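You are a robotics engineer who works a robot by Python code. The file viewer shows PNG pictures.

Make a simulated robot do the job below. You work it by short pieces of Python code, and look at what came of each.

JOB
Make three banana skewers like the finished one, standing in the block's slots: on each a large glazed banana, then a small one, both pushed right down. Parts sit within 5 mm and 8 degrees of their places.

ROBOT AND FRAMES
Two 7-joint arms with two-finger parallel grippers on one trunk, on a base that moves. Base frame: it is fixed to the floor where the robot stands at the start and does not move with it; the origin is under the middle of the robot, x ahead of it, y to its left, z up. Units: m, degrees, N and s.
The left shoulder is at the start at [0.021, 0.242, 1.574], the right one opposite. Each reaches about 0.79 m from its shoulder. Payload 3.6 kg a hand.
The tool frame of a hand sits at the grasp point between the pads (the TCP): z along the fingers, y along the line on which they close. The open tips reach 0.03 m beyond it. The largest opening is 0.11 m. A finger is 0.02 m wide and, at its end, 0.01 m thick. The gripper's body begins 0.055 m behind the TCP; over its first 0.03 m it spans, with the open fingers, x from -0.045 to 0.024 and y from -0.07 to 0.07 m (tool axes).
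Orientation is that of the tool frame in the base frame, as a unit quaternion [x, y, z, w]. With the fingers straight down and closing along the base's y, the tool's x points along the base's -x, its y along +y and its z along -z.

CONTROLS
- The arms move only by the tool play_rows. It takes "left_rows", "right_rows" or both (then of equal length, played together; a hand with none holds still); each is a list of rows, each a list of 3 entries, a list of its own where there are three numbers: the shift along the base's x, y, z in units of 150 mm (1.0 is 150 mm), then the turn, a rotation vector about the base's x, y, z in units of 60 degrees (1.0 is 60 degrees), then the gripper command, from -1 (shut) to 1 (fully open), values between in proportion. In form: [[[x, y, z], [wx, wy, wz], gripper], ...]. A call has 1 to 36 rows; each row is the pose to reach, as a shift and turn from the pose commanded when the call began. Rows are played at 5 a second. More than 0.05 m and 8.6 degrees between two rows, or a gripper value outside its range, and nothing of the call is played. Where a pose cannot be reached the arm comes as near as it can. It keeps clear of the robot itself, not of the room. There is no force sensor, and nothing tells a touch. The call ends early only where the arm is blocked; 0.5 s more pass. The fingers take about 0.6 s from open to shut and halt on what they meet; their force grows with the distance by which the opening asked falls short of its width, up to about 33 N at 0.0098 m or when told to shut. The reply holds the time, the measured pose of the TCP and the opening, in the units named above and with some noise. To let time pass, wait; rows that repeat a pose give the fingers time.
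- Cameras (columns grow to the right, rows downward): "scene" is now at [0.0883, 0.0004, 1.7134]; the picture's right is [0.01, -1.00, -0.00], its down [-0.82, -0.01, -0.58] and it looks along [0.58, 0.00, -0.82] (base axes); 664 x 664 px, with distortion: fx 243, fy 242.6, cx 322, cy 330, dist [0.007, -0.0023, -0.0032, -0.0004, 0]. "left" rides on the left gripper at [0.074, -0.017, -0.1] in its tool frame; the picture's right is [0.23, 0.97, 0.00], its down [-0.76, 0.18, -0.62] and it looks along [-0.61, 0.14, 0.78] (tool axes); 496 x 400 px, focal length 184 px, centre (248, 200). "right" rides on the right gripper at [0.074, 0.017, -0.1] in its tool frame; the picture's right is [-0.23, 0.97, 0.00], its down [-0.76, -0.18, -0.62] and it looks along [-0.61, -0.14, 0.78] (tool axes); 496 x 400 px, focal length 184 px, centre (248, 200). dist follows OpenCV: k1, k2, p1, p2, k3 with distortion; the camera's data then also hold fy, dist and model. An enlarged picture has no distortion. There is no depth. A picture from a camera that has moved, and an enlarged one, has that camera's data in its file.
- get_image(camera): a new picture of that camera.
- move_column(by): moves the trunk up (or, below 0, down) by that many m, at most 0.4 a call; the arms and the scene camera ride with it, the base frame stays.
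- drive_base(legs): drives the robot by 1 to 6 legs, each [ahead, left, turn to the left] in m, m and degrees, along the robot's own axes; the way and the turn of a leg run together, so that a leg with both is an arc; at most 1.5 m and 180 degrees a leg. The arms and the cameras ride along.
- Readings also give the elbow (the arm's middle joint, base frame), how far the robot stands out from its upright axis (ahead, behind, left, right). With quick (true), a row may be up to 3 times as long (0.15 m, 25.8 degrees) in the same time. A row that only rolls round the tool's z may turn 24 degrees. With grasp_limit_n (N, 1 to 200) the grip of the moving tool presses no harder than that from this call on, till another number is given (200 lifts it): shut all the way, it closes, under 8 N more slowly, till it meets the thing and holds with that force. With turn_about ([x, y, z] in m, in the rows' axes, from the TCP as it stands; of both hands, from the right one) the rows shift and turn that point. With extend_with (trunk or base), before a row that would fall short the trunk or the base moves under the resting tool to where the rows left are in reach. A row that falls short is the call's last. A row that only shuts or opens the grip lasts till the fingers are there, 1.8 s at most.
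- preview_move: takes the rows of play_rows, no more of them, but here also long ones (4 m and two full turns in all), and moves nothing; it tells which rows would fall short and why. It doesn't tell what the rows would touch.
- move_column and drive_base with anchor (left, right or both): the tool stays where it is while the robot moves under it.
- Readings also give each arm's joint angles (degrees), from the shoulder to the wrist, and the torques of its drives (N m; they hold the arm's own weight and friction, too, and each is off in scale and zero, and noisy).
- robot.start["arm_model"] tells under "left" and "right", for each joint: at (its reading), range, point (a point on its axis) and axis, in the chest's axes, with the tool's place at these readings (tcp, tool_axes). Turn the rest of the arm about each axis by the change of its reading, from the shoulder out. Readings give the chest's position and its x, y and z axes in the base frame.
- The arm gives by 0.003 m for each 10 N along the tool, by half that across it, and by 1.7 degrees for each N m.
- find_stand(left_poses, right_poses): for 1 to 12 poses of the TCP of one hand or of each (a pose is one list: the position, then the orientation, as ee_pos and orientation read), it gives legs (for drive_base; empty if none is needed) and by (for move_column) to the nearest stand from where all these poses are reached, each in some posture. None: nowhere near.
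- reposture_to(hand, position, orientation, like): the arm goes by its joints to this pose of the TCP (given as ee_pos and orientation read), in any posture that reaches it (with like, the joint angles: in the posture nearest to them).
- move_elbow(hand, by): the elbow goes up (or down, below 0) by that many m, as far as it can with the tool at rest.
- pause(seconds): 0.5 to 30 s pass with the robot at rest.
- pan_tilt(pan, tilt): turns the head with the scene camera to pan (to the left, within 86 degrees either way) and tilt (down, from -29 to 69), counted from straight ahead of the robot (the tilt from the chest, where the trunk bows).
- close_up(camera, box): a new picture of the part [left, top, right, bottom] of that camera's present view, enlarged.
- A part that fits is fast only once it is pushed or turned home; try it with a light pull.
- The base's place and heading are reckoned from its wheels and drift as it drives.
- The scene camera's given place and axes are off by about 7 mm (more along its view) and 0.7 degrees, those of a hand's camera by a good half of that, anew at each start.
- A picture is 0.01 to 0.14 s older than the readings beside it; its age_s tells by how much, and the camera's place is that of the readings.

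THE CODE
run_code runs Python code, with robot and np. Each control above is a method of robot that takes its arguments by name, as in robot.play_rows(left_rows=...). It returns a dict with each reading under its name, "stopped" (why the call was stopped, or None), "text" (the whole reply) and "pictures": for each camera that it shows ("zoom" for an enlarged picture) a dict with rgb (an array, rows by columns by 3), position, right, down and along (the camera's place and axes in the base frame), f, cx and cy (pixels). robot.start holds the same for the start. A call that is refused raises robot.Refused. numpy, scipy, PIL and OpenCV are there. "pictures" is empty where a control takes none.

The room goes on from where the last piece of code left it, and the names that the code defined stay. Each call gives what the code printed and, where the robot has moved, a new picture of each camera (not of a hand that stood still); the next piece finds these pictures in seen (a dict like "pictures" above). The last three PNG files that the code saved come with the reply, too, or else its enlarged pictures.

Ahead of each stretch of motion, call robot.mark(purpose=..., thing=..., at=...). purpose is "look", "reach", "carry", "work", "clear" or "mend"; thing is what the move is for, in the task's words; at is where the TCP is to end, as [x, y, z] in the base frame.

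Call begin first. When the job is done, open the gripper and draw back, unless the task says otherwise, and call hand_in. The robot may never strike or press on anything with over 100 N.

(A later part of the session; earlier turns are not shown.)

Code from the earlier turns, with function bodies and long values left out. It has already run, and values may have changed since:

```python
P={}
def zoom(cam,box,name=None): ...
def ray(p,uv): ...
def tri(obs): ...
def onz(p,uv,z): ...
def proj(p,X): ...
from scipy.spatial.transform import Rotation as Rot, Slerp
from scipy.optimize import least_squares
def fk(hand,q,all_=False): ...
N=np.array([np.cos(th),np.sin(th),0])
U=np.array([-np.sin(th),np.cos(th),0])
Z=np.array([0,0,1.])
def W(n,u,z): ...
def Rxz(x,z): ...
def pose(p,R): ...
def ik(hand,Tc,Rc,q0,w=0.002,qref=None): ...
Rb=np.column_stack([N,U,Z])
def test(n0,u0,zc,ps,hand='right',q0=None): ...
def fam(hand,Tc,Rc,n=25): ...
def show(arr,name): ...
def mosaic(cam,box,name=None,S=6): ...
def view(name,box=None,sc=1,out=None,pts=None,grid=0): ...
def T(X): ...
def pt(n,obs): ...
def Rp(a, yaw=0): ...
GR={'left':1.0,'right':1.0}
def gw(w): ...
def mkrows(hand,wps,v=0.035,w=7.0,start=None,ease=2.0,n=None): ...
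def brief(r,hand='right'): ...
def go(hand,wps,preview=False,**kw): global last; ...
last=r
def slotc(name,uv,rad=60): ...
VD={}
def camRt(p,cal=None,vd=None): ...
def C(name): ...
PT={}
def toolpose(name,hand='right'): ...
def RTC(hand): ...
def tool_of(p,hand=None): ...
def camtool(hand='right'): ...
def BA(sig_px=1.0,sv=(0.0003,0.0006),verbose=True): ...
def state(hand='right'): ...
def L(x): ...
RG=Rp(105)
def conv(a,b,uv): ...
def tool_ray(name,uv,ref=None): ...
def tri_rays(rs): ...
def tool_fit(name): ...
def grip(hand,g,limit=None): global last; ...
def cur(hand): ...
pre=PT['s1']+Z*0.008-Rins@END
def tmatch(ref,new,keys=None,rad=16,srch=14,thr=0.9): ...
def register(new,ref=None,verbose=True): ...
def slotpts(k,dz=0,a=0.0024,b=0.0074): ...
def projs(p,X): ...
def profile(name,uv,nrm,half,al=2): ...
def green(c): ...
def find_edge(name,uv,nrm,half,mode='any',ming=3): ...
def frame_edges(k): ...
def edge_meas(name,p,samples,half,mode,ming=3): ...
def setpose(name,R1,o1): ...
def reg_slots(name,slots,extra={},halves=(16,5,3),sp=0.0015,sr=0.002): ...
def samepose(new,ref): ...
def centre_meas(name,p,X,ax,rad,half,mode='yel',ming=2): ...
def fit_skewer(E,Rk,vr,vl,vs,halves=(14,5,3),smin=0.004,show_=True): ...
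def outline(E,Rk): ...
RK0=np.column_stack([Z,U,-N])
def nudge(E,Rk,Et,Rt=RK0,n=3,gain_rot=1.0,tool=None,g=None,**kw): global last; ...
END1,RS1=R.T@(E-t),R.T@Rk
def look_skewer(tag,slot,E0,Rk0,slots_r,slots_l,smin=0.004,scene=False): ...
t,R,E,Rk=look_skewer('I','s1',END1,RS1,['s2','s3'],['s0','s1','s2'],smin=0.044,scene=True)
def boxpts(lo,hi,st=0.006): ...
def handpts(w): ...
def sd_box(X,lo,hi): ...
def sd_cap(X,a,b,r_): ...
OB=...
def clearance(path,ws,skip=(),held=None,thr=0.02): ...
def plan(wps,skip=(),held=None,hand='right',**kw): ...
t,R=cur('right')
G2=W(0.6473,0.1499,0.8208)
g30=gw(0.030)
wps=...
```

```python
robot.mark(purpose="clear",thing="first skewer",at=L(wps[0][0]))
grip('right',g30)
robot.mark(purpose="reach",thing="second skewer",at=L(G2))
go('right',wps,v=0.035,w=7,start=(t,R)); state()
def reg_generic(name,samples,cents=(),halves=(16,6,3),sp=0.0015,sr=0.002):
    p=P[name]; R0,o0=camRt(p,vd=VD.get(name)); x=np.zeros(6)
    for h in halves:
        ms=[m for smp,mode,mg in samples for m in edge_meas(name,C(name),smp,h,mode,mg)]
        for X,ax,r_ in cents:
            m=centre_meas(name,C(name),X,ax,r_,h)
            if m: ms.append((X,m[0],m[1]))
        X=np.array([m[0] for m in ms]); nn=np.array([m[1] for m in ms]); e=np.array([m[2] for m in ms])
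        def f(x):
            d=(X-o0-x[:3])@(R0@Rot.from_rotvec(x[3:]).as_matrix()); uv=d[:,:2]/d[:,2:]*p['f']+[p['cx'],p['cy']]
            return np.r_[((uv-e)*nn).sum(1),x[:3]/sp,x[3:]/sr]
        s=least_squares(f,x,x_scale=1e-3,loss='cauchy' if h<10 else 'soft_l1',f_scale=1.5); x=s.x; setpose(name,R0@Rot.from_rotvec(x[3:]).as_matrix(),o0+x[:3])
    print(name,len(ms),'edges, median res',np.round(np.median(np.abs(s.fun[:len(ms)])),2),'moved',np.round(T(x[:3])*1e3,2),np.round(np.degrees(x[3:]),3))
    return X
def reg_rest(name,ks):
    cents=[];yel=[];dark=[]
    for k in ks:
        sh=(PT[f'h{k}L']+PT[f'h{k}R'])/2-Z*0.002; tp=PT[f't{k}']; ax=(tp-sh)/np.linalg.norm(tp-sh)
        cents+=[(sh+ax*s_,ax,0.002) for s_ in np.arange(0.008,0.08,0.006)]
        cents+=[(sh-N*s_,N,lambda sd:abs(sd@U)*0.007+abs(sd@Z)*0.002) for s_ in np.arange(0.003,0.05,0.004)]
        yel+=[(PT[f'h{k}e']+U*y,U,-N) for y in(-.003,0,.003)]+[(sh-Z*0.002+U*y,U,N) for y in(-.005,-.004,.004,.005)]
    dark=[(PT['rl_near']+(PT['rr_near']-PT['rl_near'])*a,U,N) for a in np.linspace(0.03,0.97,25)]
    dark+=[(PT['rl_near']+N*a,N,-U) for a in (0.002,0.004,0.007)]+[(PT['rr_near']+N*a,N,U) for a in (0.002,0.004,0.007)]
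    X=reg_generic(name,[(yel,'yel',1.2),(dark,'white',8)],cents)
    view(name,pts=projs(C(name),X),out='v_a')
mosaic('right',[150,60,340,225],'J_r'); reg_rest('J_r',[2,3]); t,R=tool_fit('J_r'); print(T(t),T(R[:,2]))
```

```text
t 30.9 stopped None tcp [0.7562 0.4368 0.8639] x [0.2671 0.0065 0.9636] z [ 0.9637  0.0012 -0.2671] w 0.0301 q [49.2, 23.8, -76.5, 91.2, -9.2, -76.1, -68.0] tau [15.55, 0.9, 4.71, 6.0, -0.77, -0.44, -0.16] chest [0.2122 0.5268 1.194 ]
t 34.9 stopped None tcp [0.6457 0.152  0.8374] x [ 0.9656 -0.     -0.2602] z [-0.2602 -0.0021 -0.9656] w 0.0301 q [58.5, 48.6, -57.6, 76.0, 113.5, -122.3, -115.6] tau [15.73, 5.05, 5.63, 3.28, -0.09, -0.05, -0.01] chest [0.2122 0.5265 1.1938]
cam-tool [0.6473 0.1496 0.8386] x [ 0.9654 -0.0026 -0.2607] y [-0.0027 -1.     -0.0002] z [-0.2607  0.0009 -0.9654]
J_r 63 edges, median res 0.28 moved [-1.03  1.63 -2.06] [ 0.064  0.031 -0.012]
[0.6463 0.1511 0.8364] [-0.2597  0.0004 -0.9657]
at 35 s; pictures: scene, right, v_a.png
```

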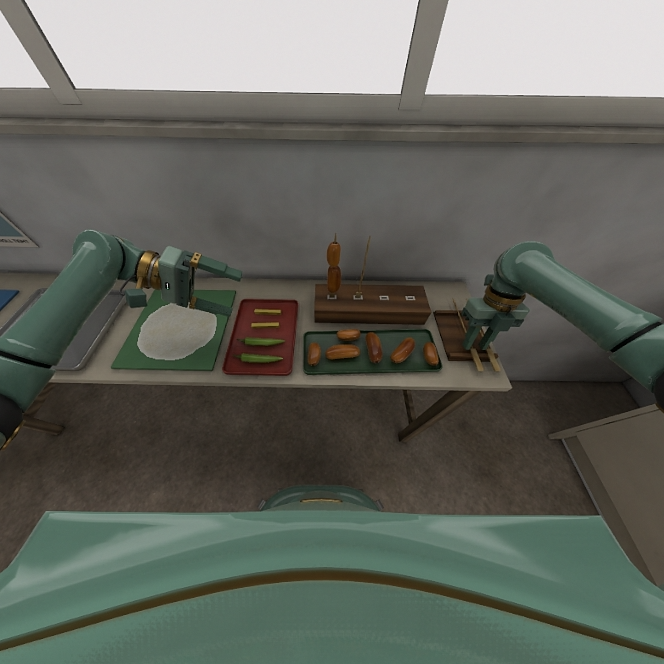

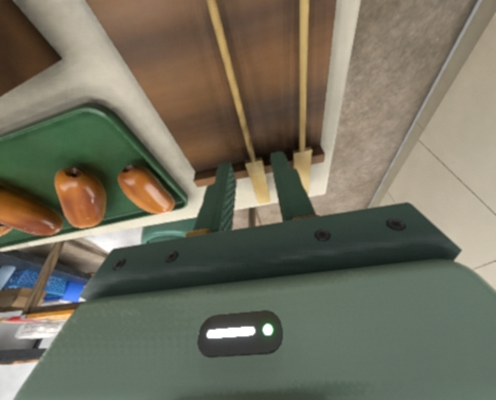

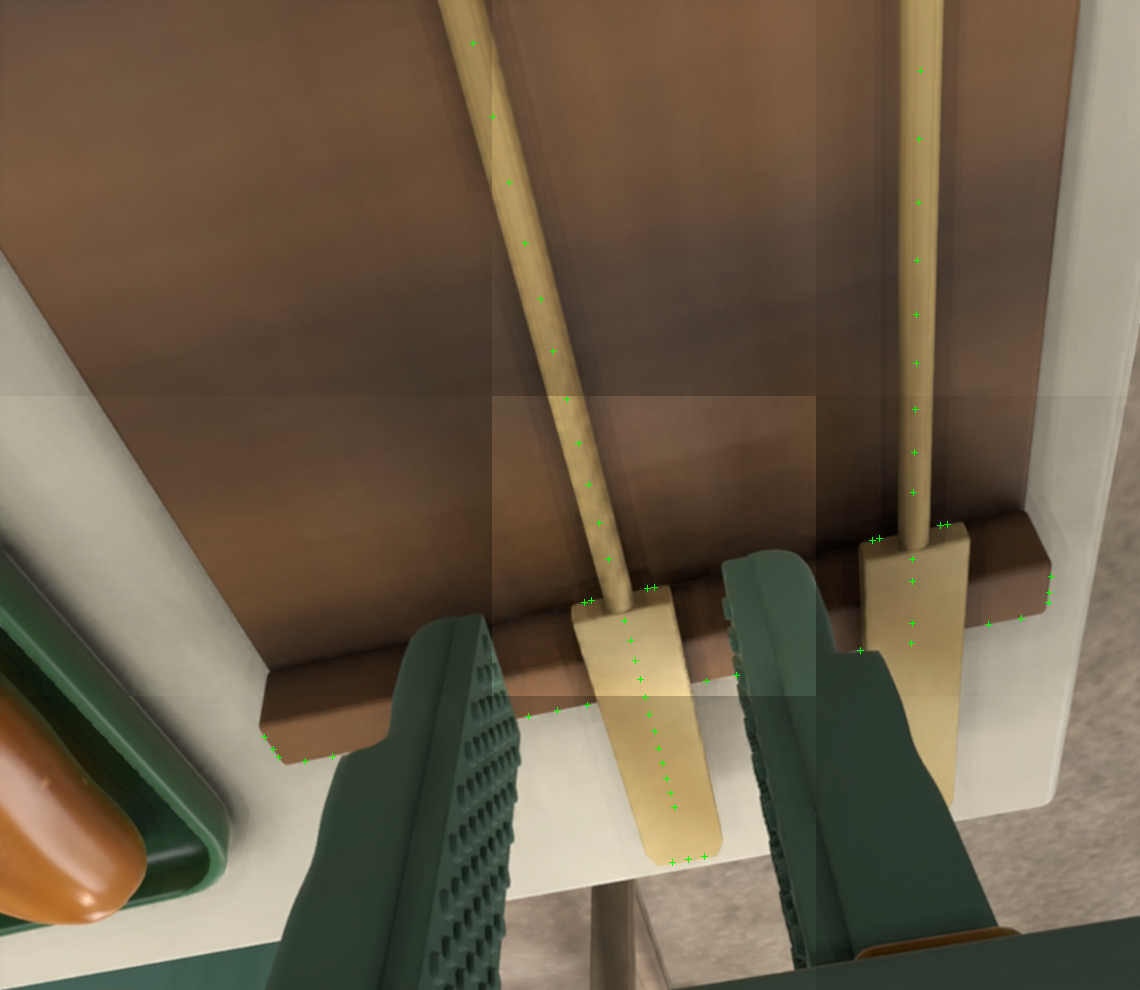

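```python
G2=W(0.6475,0.1499,0.8210)
go('right',[(G2,RG,gw(0.026))],v=0.012,w=5,ease=1.5,start=(t,R))
mosaic('right',[140,60,340,225],'K_r'); reg_rest('K_r',[2,3]); t,R=tool_fit('K_r'); 
corner=T(t+R@[-0.0095,0,0.0288]); print('corner',corner,T(t))
if corner[0]>0.6292 and 0.792<corner[2]<0.7975:
    grip('right',-1,limit=22)
    mosaic('scene',[440,300,520,385],'K_s'); view('K_s',sc=2)
```

```text
t 36.0 stopped None tcp [0.6464 0.1483 0.822 ] x [ 0.9666 -0.0019 -0.2564] z [-0.2564 -0.0011 -0.9666] w 0.0263 q [57.0, 47.4, -56.8, 73.5, 110.4, -119.7, -118.8] tau [16.32, 5.06, 5.3, 3.21, -0.1, -0.15, -0.01] chest [0.2123 0.5266 1.1938]
K_r 59 edges, median res 0.31 moved [-1.03  1.53 -1.33] [ 0.059 -0.109 -0.048]
corner [0.6319 0.1488 0.7951] [0.6485 0.1487 0.8206]
t 36.8 stopped None tcp [0.6474 0.1481 0.8216] x [ 0.9666 -0.0019 -0.2564] z [-0.2564 -0.0011 -0.9666] w 0.0128 q [57.1, 47.4, -56.9, 73.6, 110.6, -119.9, -118.6] tau [14.89, 5.05, 5.18, 2.88, 0.03, -0.13, -0.07] chest [0.2123 0.5267 1.1938]
at 37 s; pictures: scene, right, v_a.png, v_K_s.png
```

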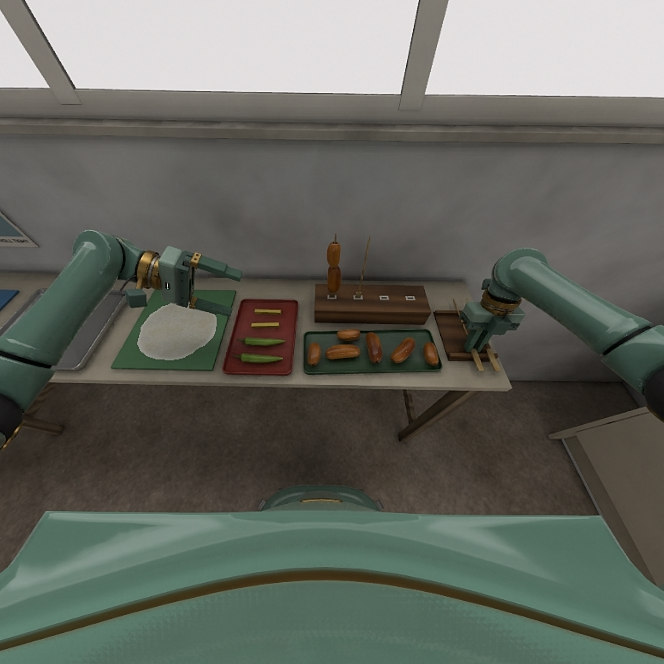

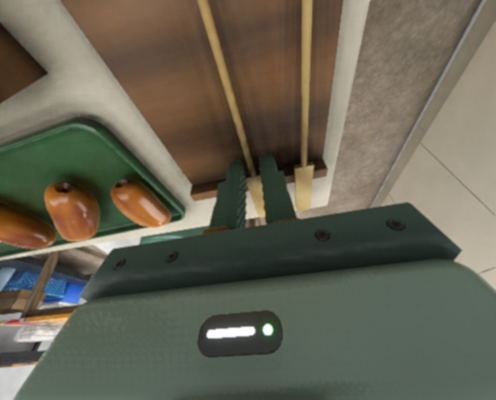

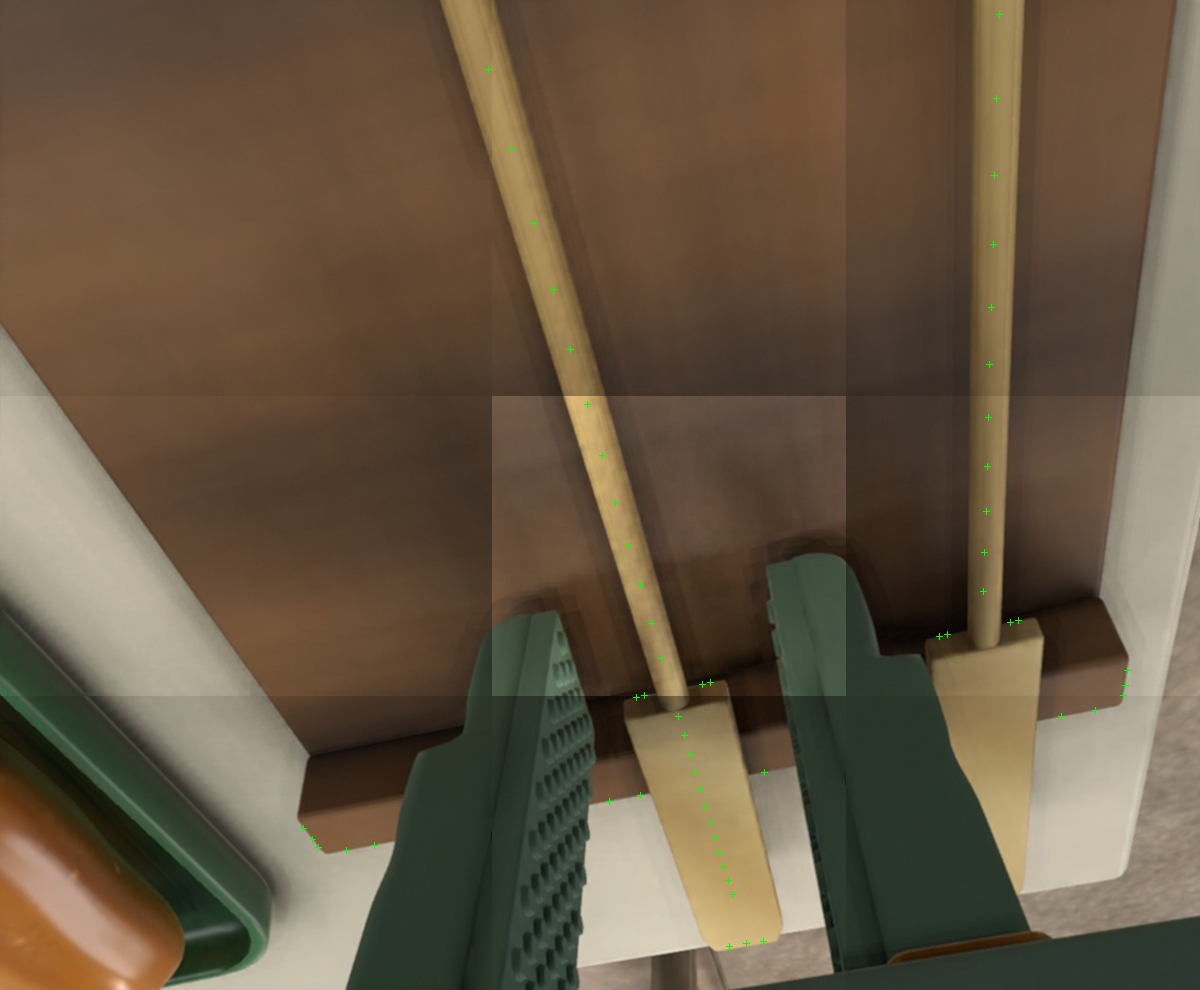

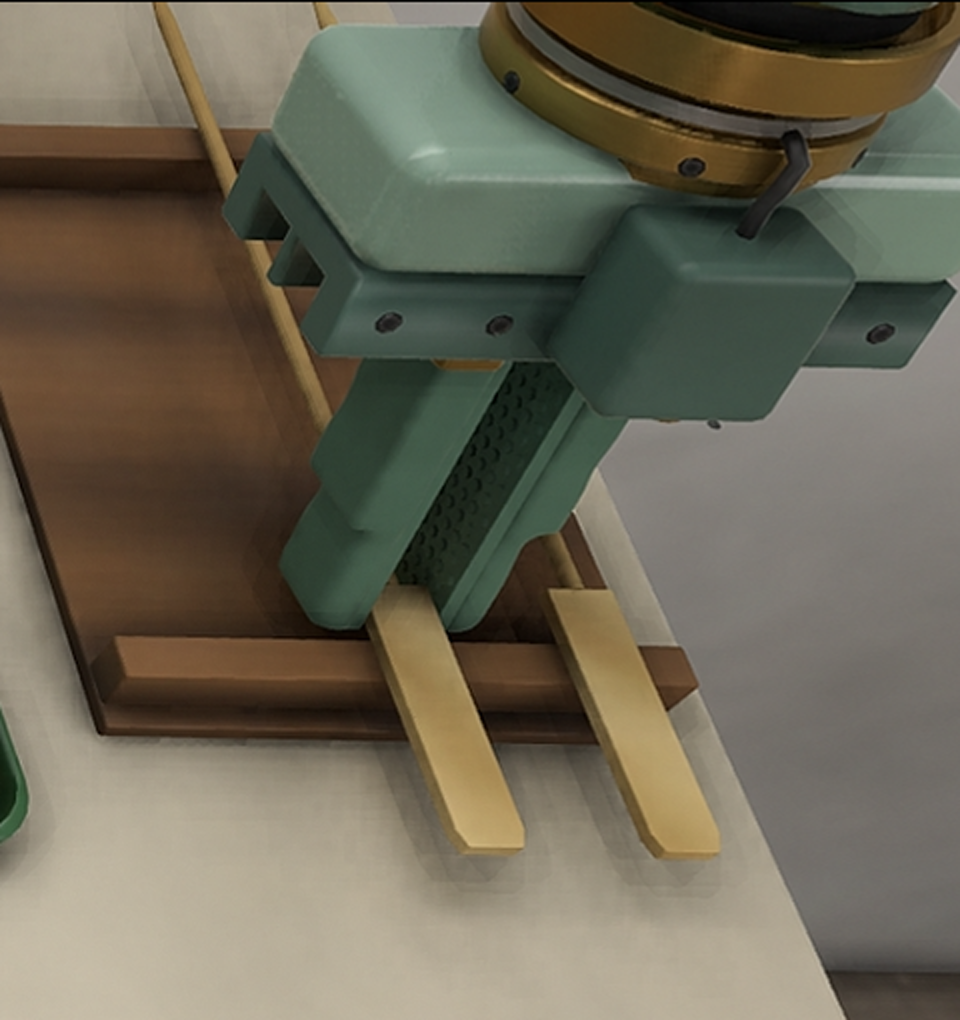

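```python
END2=R.T@(W(0.5793,0.1494,0.7993)-t); END2[1]=0.0002; RS2=R.T@np.column_stack([N,U,Z]); print(END2)
Rins=RK0@RS2.T
pre=PT['s2']+W(-0.001,-0.0004,0.0065)-Rins@END2
wps=[(W(0.650,0.155,0.87),Rp(102),-1),(W(0.675,0.235,0.935),Rp(62),-1),(W(0.735,0.34,0.938),Rp(23),-1),(pre+Z*0.012,Rins,-1),(pre,Rins,-1)]
held=np.array([END2+RS2[:,0]*s_ for s_ in np.linspace(0,0.235,40)])
plan(wps,held=held,v=0.03,w=6.5,start=(t,R),ease=2.5)
robot.mark(purpose="carry",thing="second skewer",at=L(pre-Z*0.046))
go('right',wps,v=0.03,w=6.5,start=(t,R),ease=2.5)
DR=W(0.0015,0,-0.0005)
t,R,E,Rk=look_skewer('L','s2',END2,RS2,['s1','s2','s3'],['s0','s1','s2'],scene=True)
```

```text
[-0.0614  0.0002  0.0383]
clearance: {'fing-table': (0.0154, 0), 'fing-rest': (0.0104, 0), 'fing-rail': (0.0044, 0), 'held-block': (0.0065, 18), 'held-rest': (0.0198, 0), 'held-rail': (0.0077, 0)}
19 rows: every row is in reach
t 40.9 stopped None tcp [0.7576 0.3634 0.9127] x [ 0.2581 -0.0039  0.9661] z [ 0.9661  0.0026 -0.258 ] w 0.0127 q [39.9, 33.3, -57.9, 103.8, -7.4, -68.0, -84.7] tau [14.04, 2.45, 5.29, 6.23, -0.71, -0.25, -0.17] chest [0.2123 0.5269 1.194 ]
L_l 117 edges, median res 0.16 moved [-0.5   1.23 -0.13] [-0.009  0.    -0.086]
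L_r 47 edges, median res 0.37 moved [-0.01  0.06  0.28] [0.001 0.115 0.074]
tool [0.7597 0.3637 0.9119]
   L_r shaft 20 med -0.12 mad 0.25
   L_r handle 20 med -0.03 mad 0.2
   L_r end 4 med -0.17 mad 0.17
   L_l shaft 34 med -0.19 mad 0.04
   L_l handle 21 med 0.02 mad 0.08
   L_l tip 1 med -1.82 mad 0.0
   L_s shaft 35 med 1.68 mad 0.31
   L_s tip 1 med -0.1 mad 0.0
end [0.782  0.3638 0.8428] tilt n,u deg [ 0.11 -0.27] yaw -0.02
offset mm [2.7212 0.3411 8.2954] in hand [-0.061   0.0002  0.0393]
at 41 s; pictures: scene, right, v_a.png, v_b.png
```

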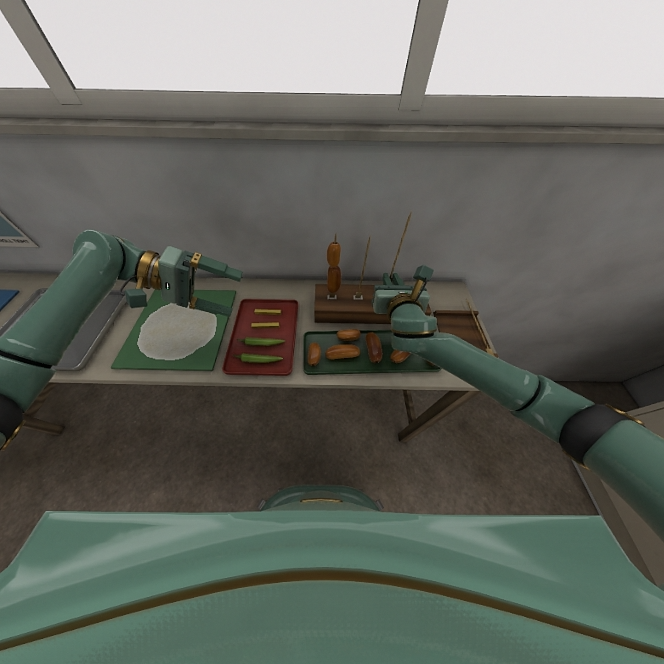

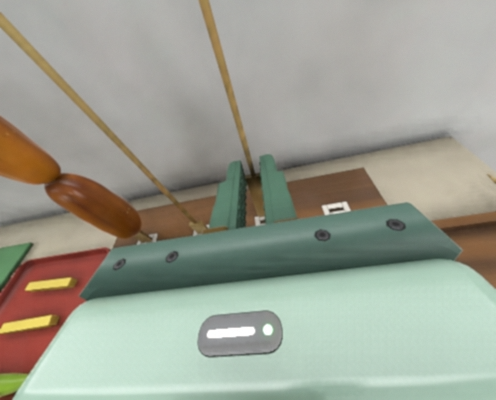

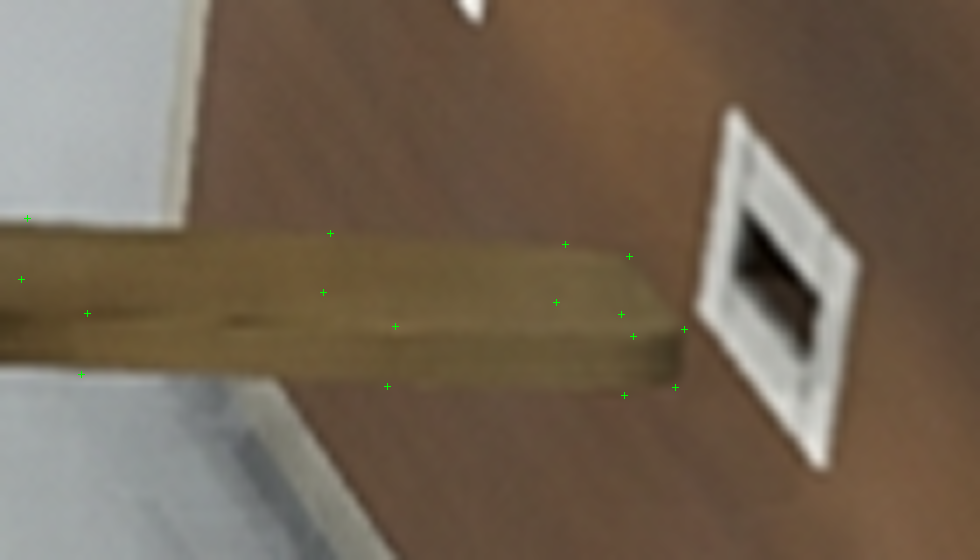

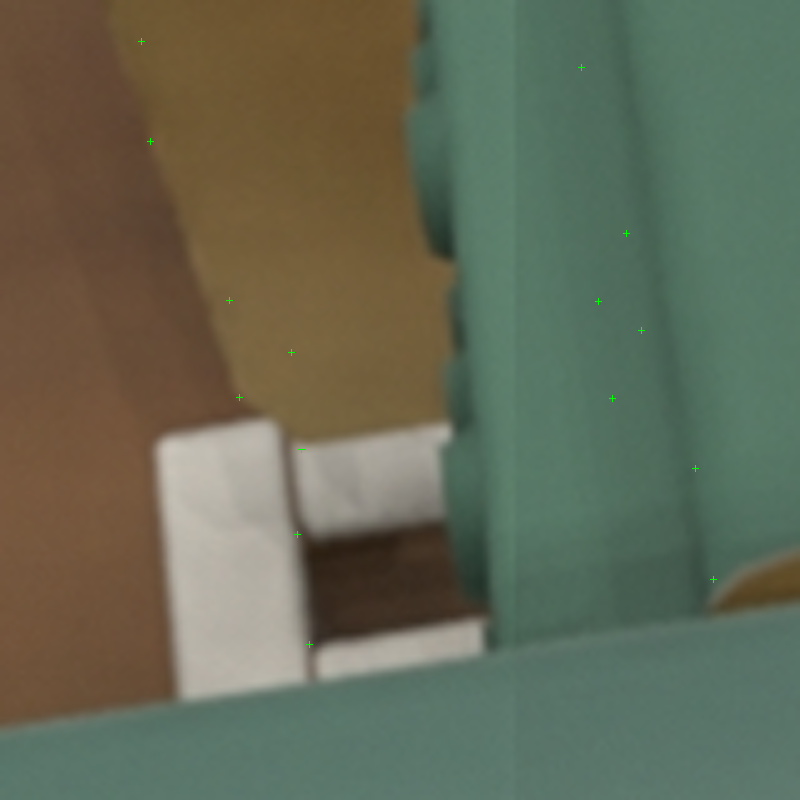

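```python
END2,RS2=R.T@(E-t),R.T@Rk
nudge(E,Rk,PT['s2']+Z*0.002,tool=t,n=3,gain_rot=0.5)
t,R,E,Rk=look_skewer('M','s2',END2,RS2,['s1','s2','s3'],['s0','s1','s2'])
```

```text
t 41.9 stopped None tcp [0.7528 0.3626 0.9068] x [ 0.2581 -0.0039  0.9661] z [ 0.9661  0.0026 -0.258 ] w 0.0127 q [39.1, 33.4, -58.1, 103.7, -8.5, -67.7, -84.0] tau [13.86, 2.56, 5.26, 6.98, -0.75, -0.24, -0.19] chest [0.2122 0.5266 1.1941]
M_l 111 edges, median res 0.21 moved [-0.12  0.4  -0.4 ] [-0.022  0.028 -0.085]
M_r 83 edges, median res 0.28 moved [-0.06  0.89  0.28] [0.052 0.278 0.129]
tool [0.7559 0.3632 0.9053]
   M_r shaft 20 med 0.09 mad 0.09
   M_r handle 20 med 0.03 mad 0.2
   M_r end 4 med -0.15 mad 0.27
   M_l shaft 34 med 0.01 mad 0.06
   M_l handle 21 med 0.01 mad 0.13
   M_l tip 1 med -1.53 mad 0.0
end [0.7781 0.363  0.8356] tilt n,u deg [ 0.23 -0.14] yaw -0.16
offset mm [-1.1938 -0.4107  1.12  ] in hand [-0.0614  0.0002  0.0396]
at 42 s; pictures: scene, right, v_a.png, v_b.png
```

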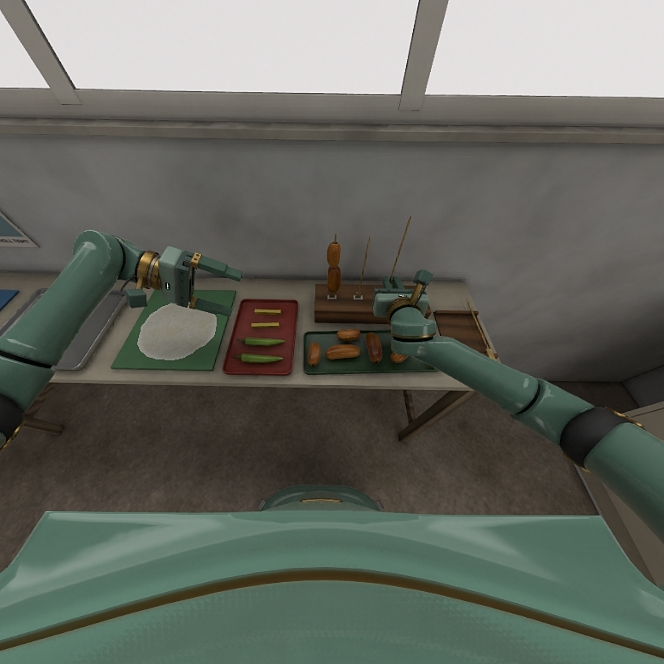

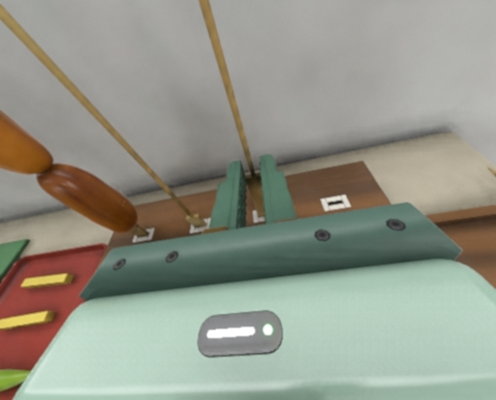

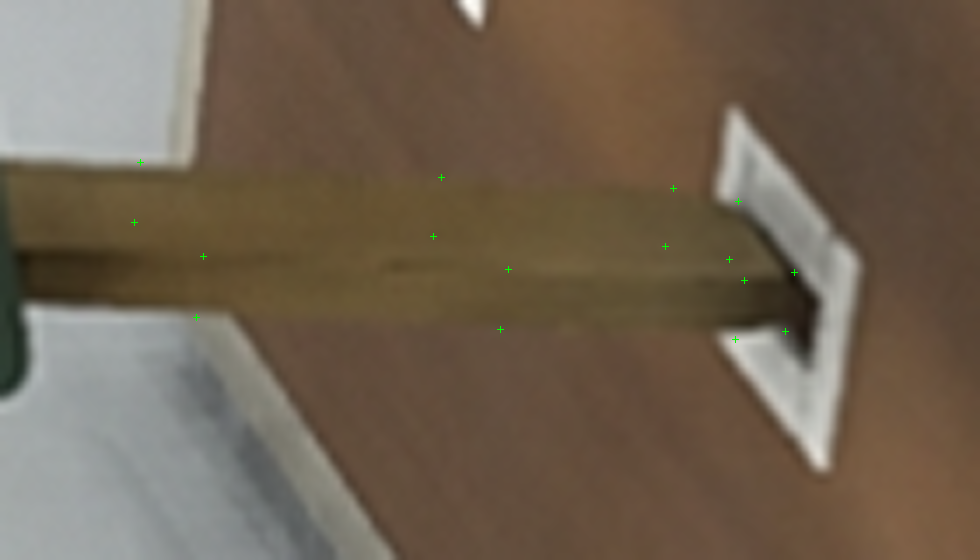

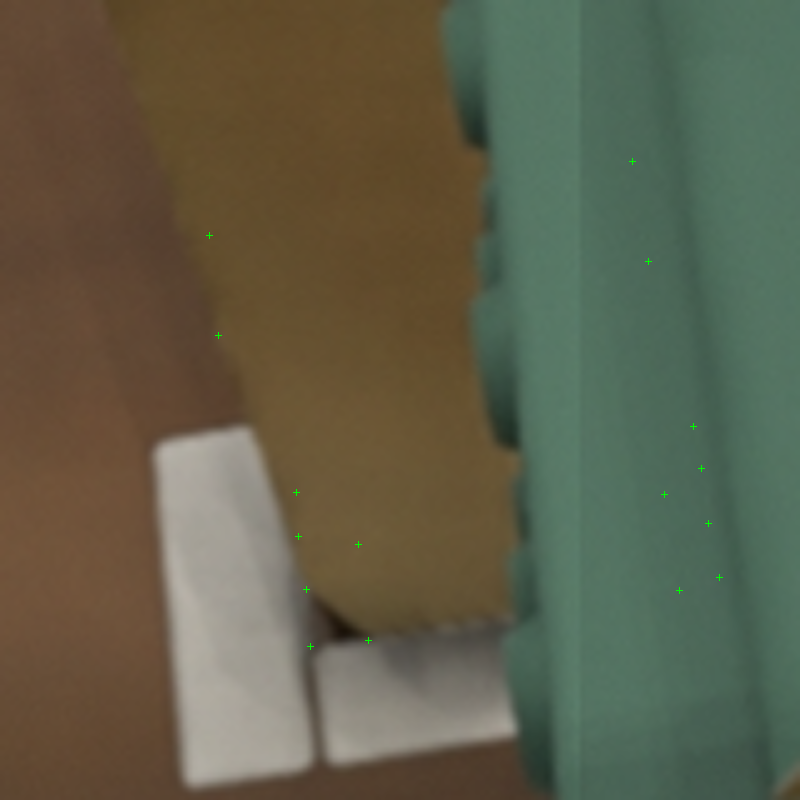

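```python
nudge(E,Rk,PT['s2']+W(-0.0001,0,0.001),tool=t,n=1,gain_rot=0.0)
t,R,E,Rk=look_skewer('M2','s2',END2,RS2,['s1','s2','s3'],['s0','s1','s2'])
```

```text
t 42.6 stopped None tcp [0.7543 0.3637 0.9047] x [ 0.2581 -0.0039  0.9661] z [ 0.9661  0.0026 -0.258 ] w 0.0127 q [39.2, 33.3, -58.2, 103.2, -8.6, -67.5, -84.0] tau [14.07, 2.2, 5.01, 6.53, -0.74, -0.17, -0.13] chest [0.2123 0.5267 1.194 ]
M2_l 111 edges, median res 0.19 moved [-0.1   0.35 -0.41] [-0.022  0.029 -0.08 ]
M2_r 84 edges, median res 0.28 moved [-0.07  1.07  0.39] [0.03  0.41  0.069]
tool [0.7575 0.3632 0.9046]
   M2_r shaft 20 med 0.04 mad 0.11
   M2_r handle 20 med 0.1 mad 0.22
   M2_r end 4 med -0.14 mad 0.24
   M2_l shaft 34 med -0.03 mad 0.08
   M2_l handle 21 med -0.02 mad 0.09
   M2_l tip 1 med -1.07 mad 0.0
end [0.7796 0.3629 0.8351] tilt n,u deg [ 0.2  -0.05] yaw -0.21
offset mm [ 0.294  -0.5447  0.631 ] in hand [-0.0613  0.0003  0.0394]
at 43 s; pictures: scene, v_a.png, v_b.png
```

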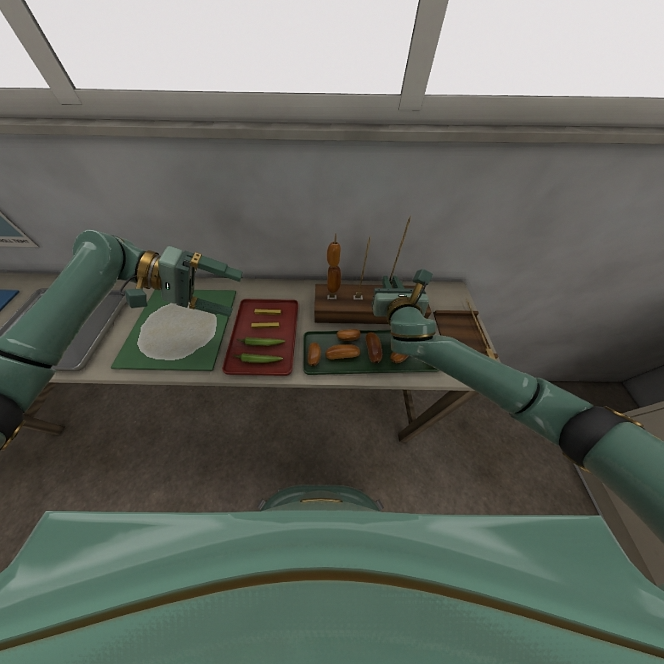

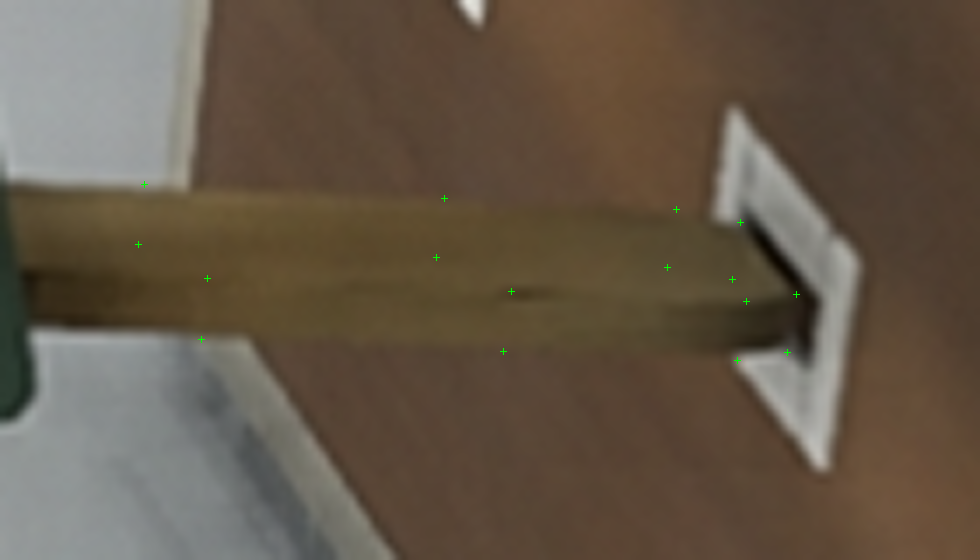

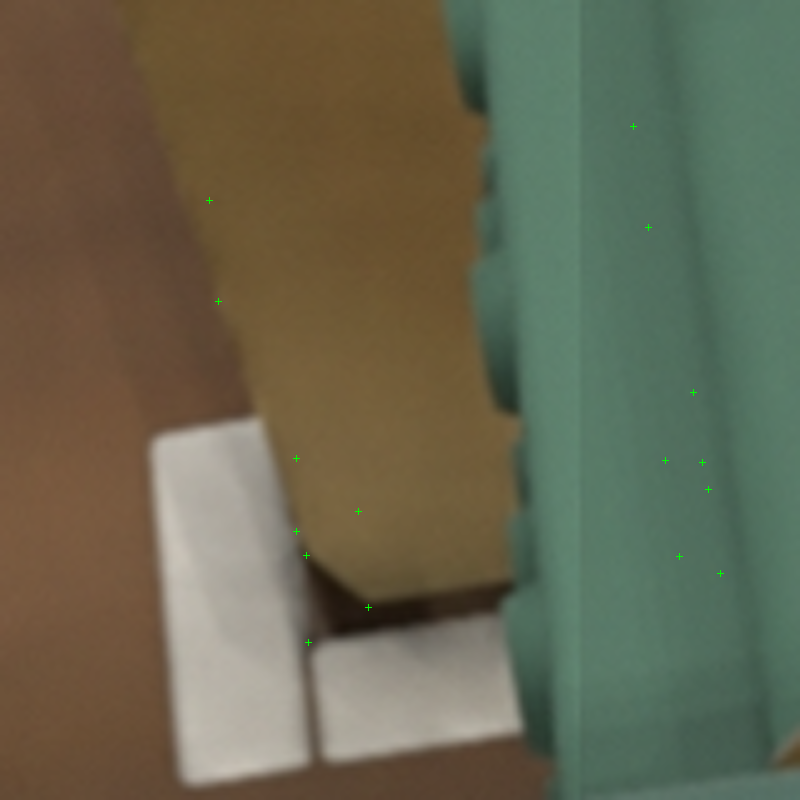

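```python
robot.mark(purpose="work",thing="second skewer into its slot",at=L(pre-Z*0.046))
nudge(E,Rk,PT['s2']+W(0.0001,0,-0.007),tool=t,n=4,gain_rot=0.0)
t,R,E,Rk=look_skewer('N','s2',END2,RS2,['s1','s2','s3'],['s0','s1','s2'],smin=0.012)
if E[2]-PT['s2'][2]<-0.004 and np.linalg.norm(R.T@(E-t)-END2)<0.002:
    nudge(E,Rk,PT['s2']-Z*0.0412,tool=t,n=7,gain_rot=0.5)
    t,R,E,Rk=look_skewer('O','s2',END2,RS2,['s1','s2','s3'],['s0','s1','s2'],smin=0.044,scene=True)
    view('O_l')
```

```text
t 43.6 stopped None tcp [0.7547 0.3636 0.8984] x [ 0.2581 -0.0039  0.9661] z [ 0.9661  0.0026 -0.258 ] w 0.0127 q [38.7, 32.9, -58.5, 102.1, -10.3, -66.6, -83.2] tau [13.33, 1.98, 4.0, 5.83, -0.7, -0.03, -0.06] chest [0.2123 0.5267 1.1941]
N_l 111 edges, median res 0.19 moved [-0.1   0.36 -0.4 ] [-0.022  0.029 -0.08 ]
N_r 94 edges, median res 0.28 moved [-0.02  0.74 -0.39] [0.026 0.219 0.122]
tool [0.7567 0.3638 0.8968]
   N_r shaft 20 med 0.07 mad 0.17
   N_r handle 16 med 0.06 mad 0.32
   N_l shaft 34 med 0.0 mad 0.07
   N_l handle 16 med 0.04 mad 0.14
   N_l tip 1 med 0.0 mad 0.0
end [0.7792 0.3636 0.8276] tilt n,u deg [ 0.07 -0.11] yaw -0.15
offset mm [-0.1305  0.1845 -6.9039] in hand [-0.0611  0.0002  0.0395]
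t 45.1 stopped None tcp [0.7555 0.3641 0.8652] x [0.2555 0.0014 0.9668] z [ 0.9668  0.0021 -0.2555] w 0.0127 q [37.2, 31.4, -60.0, 96.3, -17.0, -62.5, -79.3] tau [12.27, 1.44, 3.88, 4.76, -0.51, -0.04, -0.04] chest [0.2121 0.5266 1.1941]
O_l 96 edges, median res 0.22 moved [ 0.08  0.03 -0.08] [-0.024  0.049  0.402]
O_r 74 edges, median res 0.34 moved [-0.29 -0.02  1.14] [0.044 0.136 0.115]
tool [0.7574 0.3634 0.8635]
   O_s shaft 37 med 0.7 mad 0.41
   O_s tip 1 med -0.9 mad 0.0
   O_r shaft 12 med -1.19 mad 1.23
   O_l shaft 34 med -0.15 mad 0.12
   O_l handle 1 med -0.2 mad 0.0
   O_l tip 1 med 0.76 mad 0.0
end [0.7798 0.3626 0.7954] tilt n,u deg [0.16 0.3 ] yaw -0.02
offset mm [  0.5123  -0.8101 -39.0809] in hand [-0.0601  0.0007  0.0389]
at 45 s; pictures: scene, right, v_a.png, v_b.png, v_O_l.png
```

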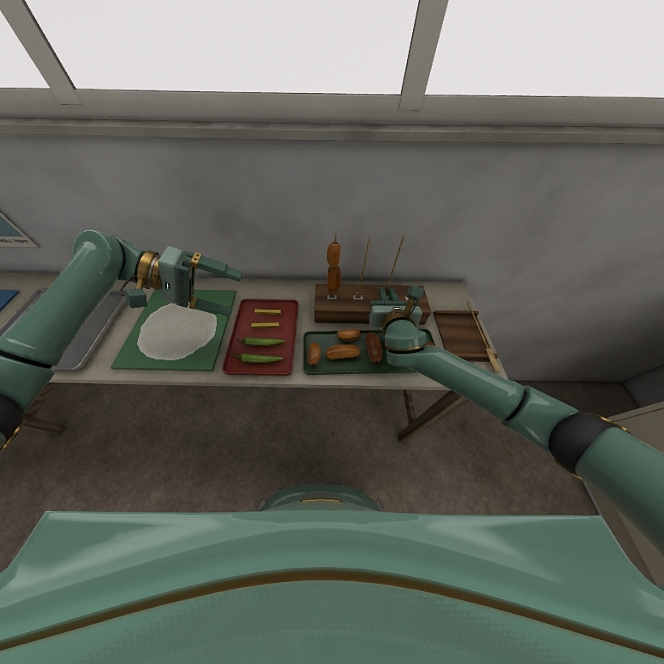

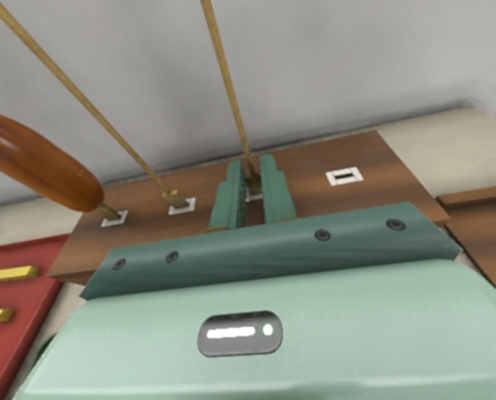

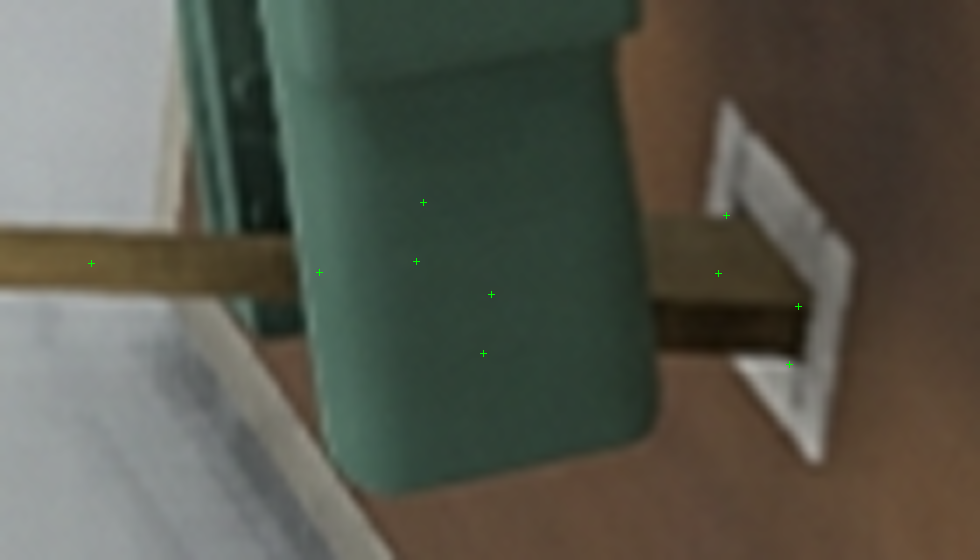

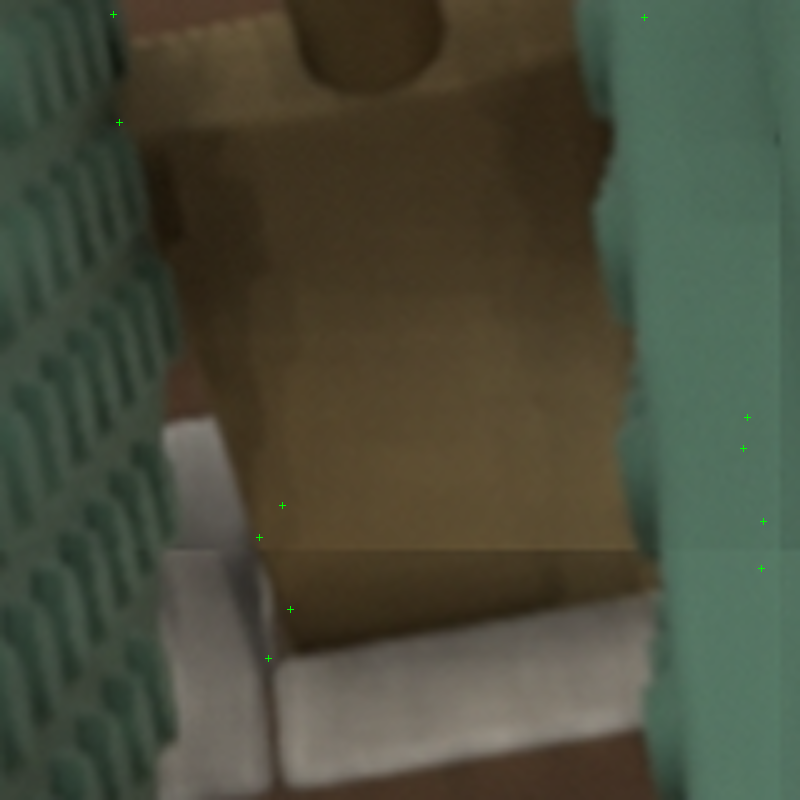

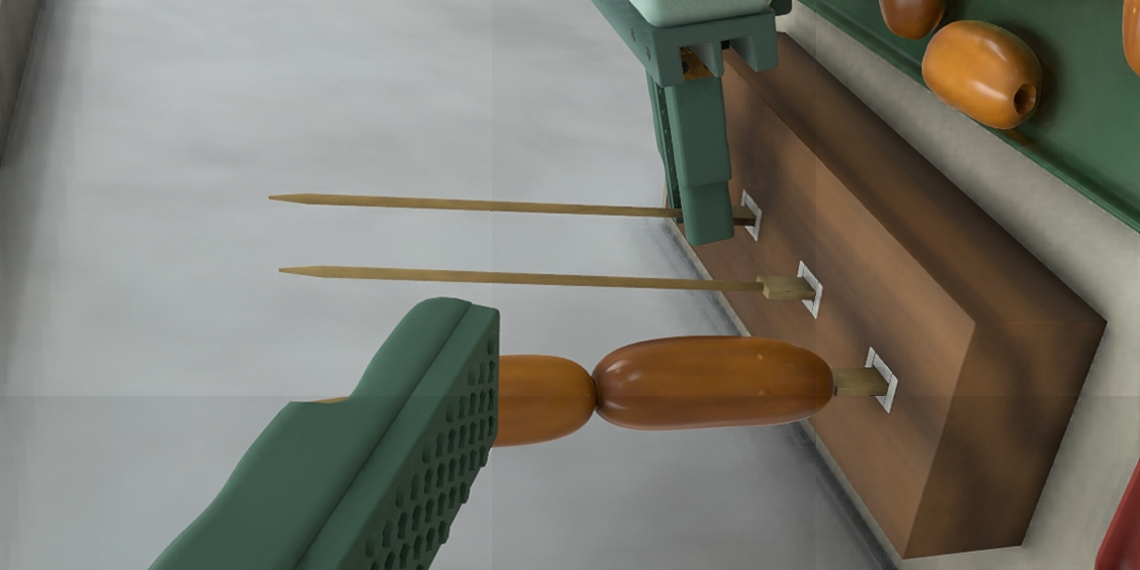

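```python
OB['sk1']=('c',(0.779,0.4356,0.83),(0.775,0.4356,1.03),0.003); OB['sk2']=('c',(0.779,0.3634,0.83),(0.779,0.3634,1.03),0.003)
G3=W(0.6475,0.1100,0.8210)
robot.mark(purpose="clear",thing="second skewer",at=L(t-R[:,2]*0.035))
grip('right',g30)
wps=[(t-R[:,2]*0.035+Z*0.004,R,g30),(W(0.675,0.29,0.915),Rp(45),g30),(W(0.645,0.16,0.90),Rp(95),g30),(G3+Z*0.018,RG,g30)]
plan(wps,v=0.035,w=7,start=(t,R))
robot.mark(purpose="reach",thing="third skewer",at=L(G3))
go('right',wps,v=0.035,w=7,start=(t,R))
mosaic('right',[100,60,310,235],'P_r'); reg_rest('P_r',[3]); t,R=tool_fit('P_r'); print(T(t),T(R[:,2]),T(cur('right')[0]))
```

```text
t 45.9 stopped None tcp [0.7563 0.364  0.8639] x [0.2555 0.0014 0.9668] z [ 0.9668  0.0021 -0.2555] w 0.0299 q [37.2, 31.3, -60.0, 96.1, -17.2, -62.4, -79.2] tau [14.11, 1.81, 4.64, 6.31, -0.76, -0.25, -0.16] chest [0.2122 0.5266 1.194 ]
clearance: {'fing-block': (0.0143, 0), 'fing-rail': (0.0163, 16), 'fing-sk2': (0.012, 0)}
17 rows: every row is in reach
t 49.7 stopped None tcp [0.6453 0.1087 0.8404] x [ 0.9648 -0.0012 -0.2631] z [-0.2631  0.0036 -0.9648] w 0.0299 q [56.4, 50.2, -52.5, 71.9, 112.5, -124.0, -121.6] tau [15.46, 4.96, 5.5, 2.65, -0.1, -0.06, -0.14] chest [0.2122 0.5265 1.1941]
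P_r 49 edges, median res 0.1 moved [-0.36  1.35 -1.83] [ 0.014  0.09  -0.004]
[0.645  0.1107 0.8385] [-0.2641  0.0038 -0.9645] [0.6453 0.1092 0.8404]
at 50 s; pictures: scene, right, v_a.png
```

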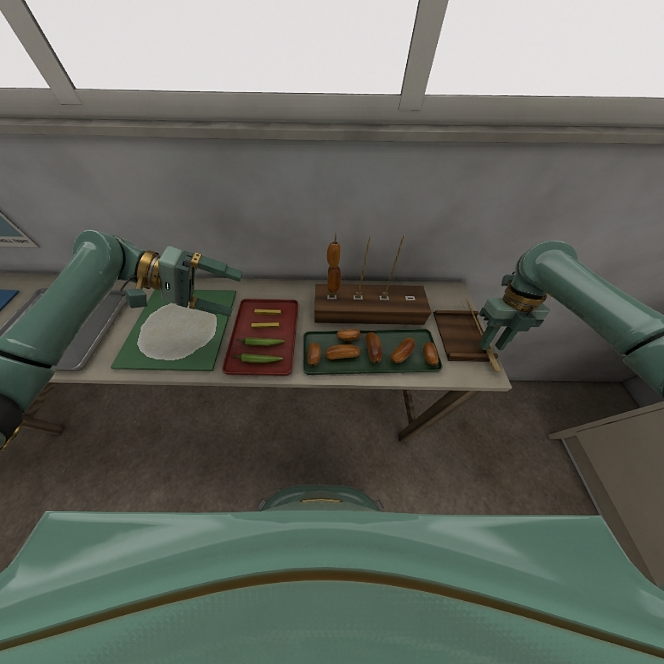

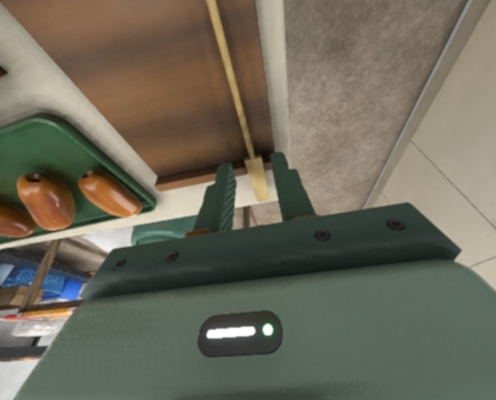

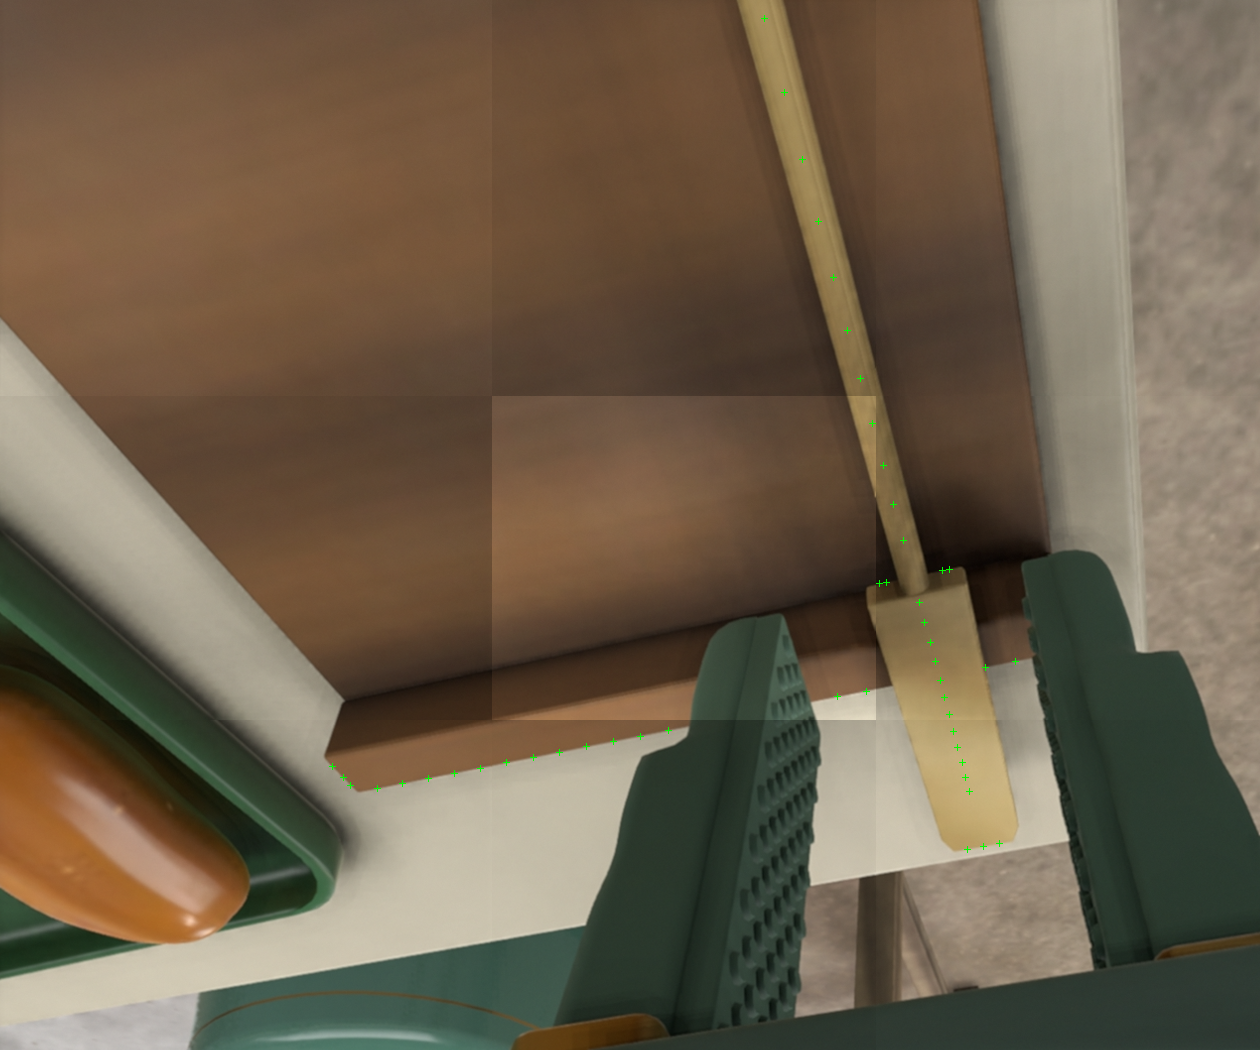

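```python
mosaic('right',[0,150,160,250],'P_rb'); samepose('P_rb','P_r')
go('right',[(G3,RG,gw(0.026))],v=0.012,w=5,ease=1.5,start=(t,R))
mosaic('right',[100,60,310,235],'Q_r'); reg_rest('Q_r',[3]); t,R=tool_fit('Q_r'); 
corner=T(t+R@[-0.0095,0,0.0288]); print('corner',corner,T(t))
if corner[0]>0.6292 and 0.792<corner[2]<0.7975:
    grip('right',-1,limit=22)
    mosaic('scene',[440,300,520,385],'Q_s'); view('Q_s',sc=2)
```

```text
t 51.0 stopped None tcp [0.6474 0.1101 0.8225] x [ 0.9661  0.     -0.2583] z [-0.2583 -0.0017 -0.9661] w 0.0262 q [55.1, 48.5, -51.9, 69.3, 108.7, -121.2, -124.6] tau [16.54, 5.71, 5.35, 2.43, -0.09, -0.18, -0.19] chest [0.2122 0.5265 1.1941]
Q_r 49 edges, median res 0.17 moved [-0.75  0.29 -1.07] [ 0.031 -0.026  0.008]
corner [0.6309 0.1099 0.7958] [0.6475 0.11   0.8212]
t 52.5 stopped None tcp [0.6473 0.1104 0.8227] x [ 0.9667 -0.0002 -0.2561] z [-0.2561 -0.0033 -0.9667] w 0.0131 q [55.0, 48.6, -51.9, 69.5, 108.7, -121.1, -124.6] tau [15.78, 5.28, 4.84, 2.77, -0.08, -0.1, -0.08] chest [0.2123 0.5267 1.1941]
at 53 s; pictures: scene, right, v_a.png, v_Q_s.png
```

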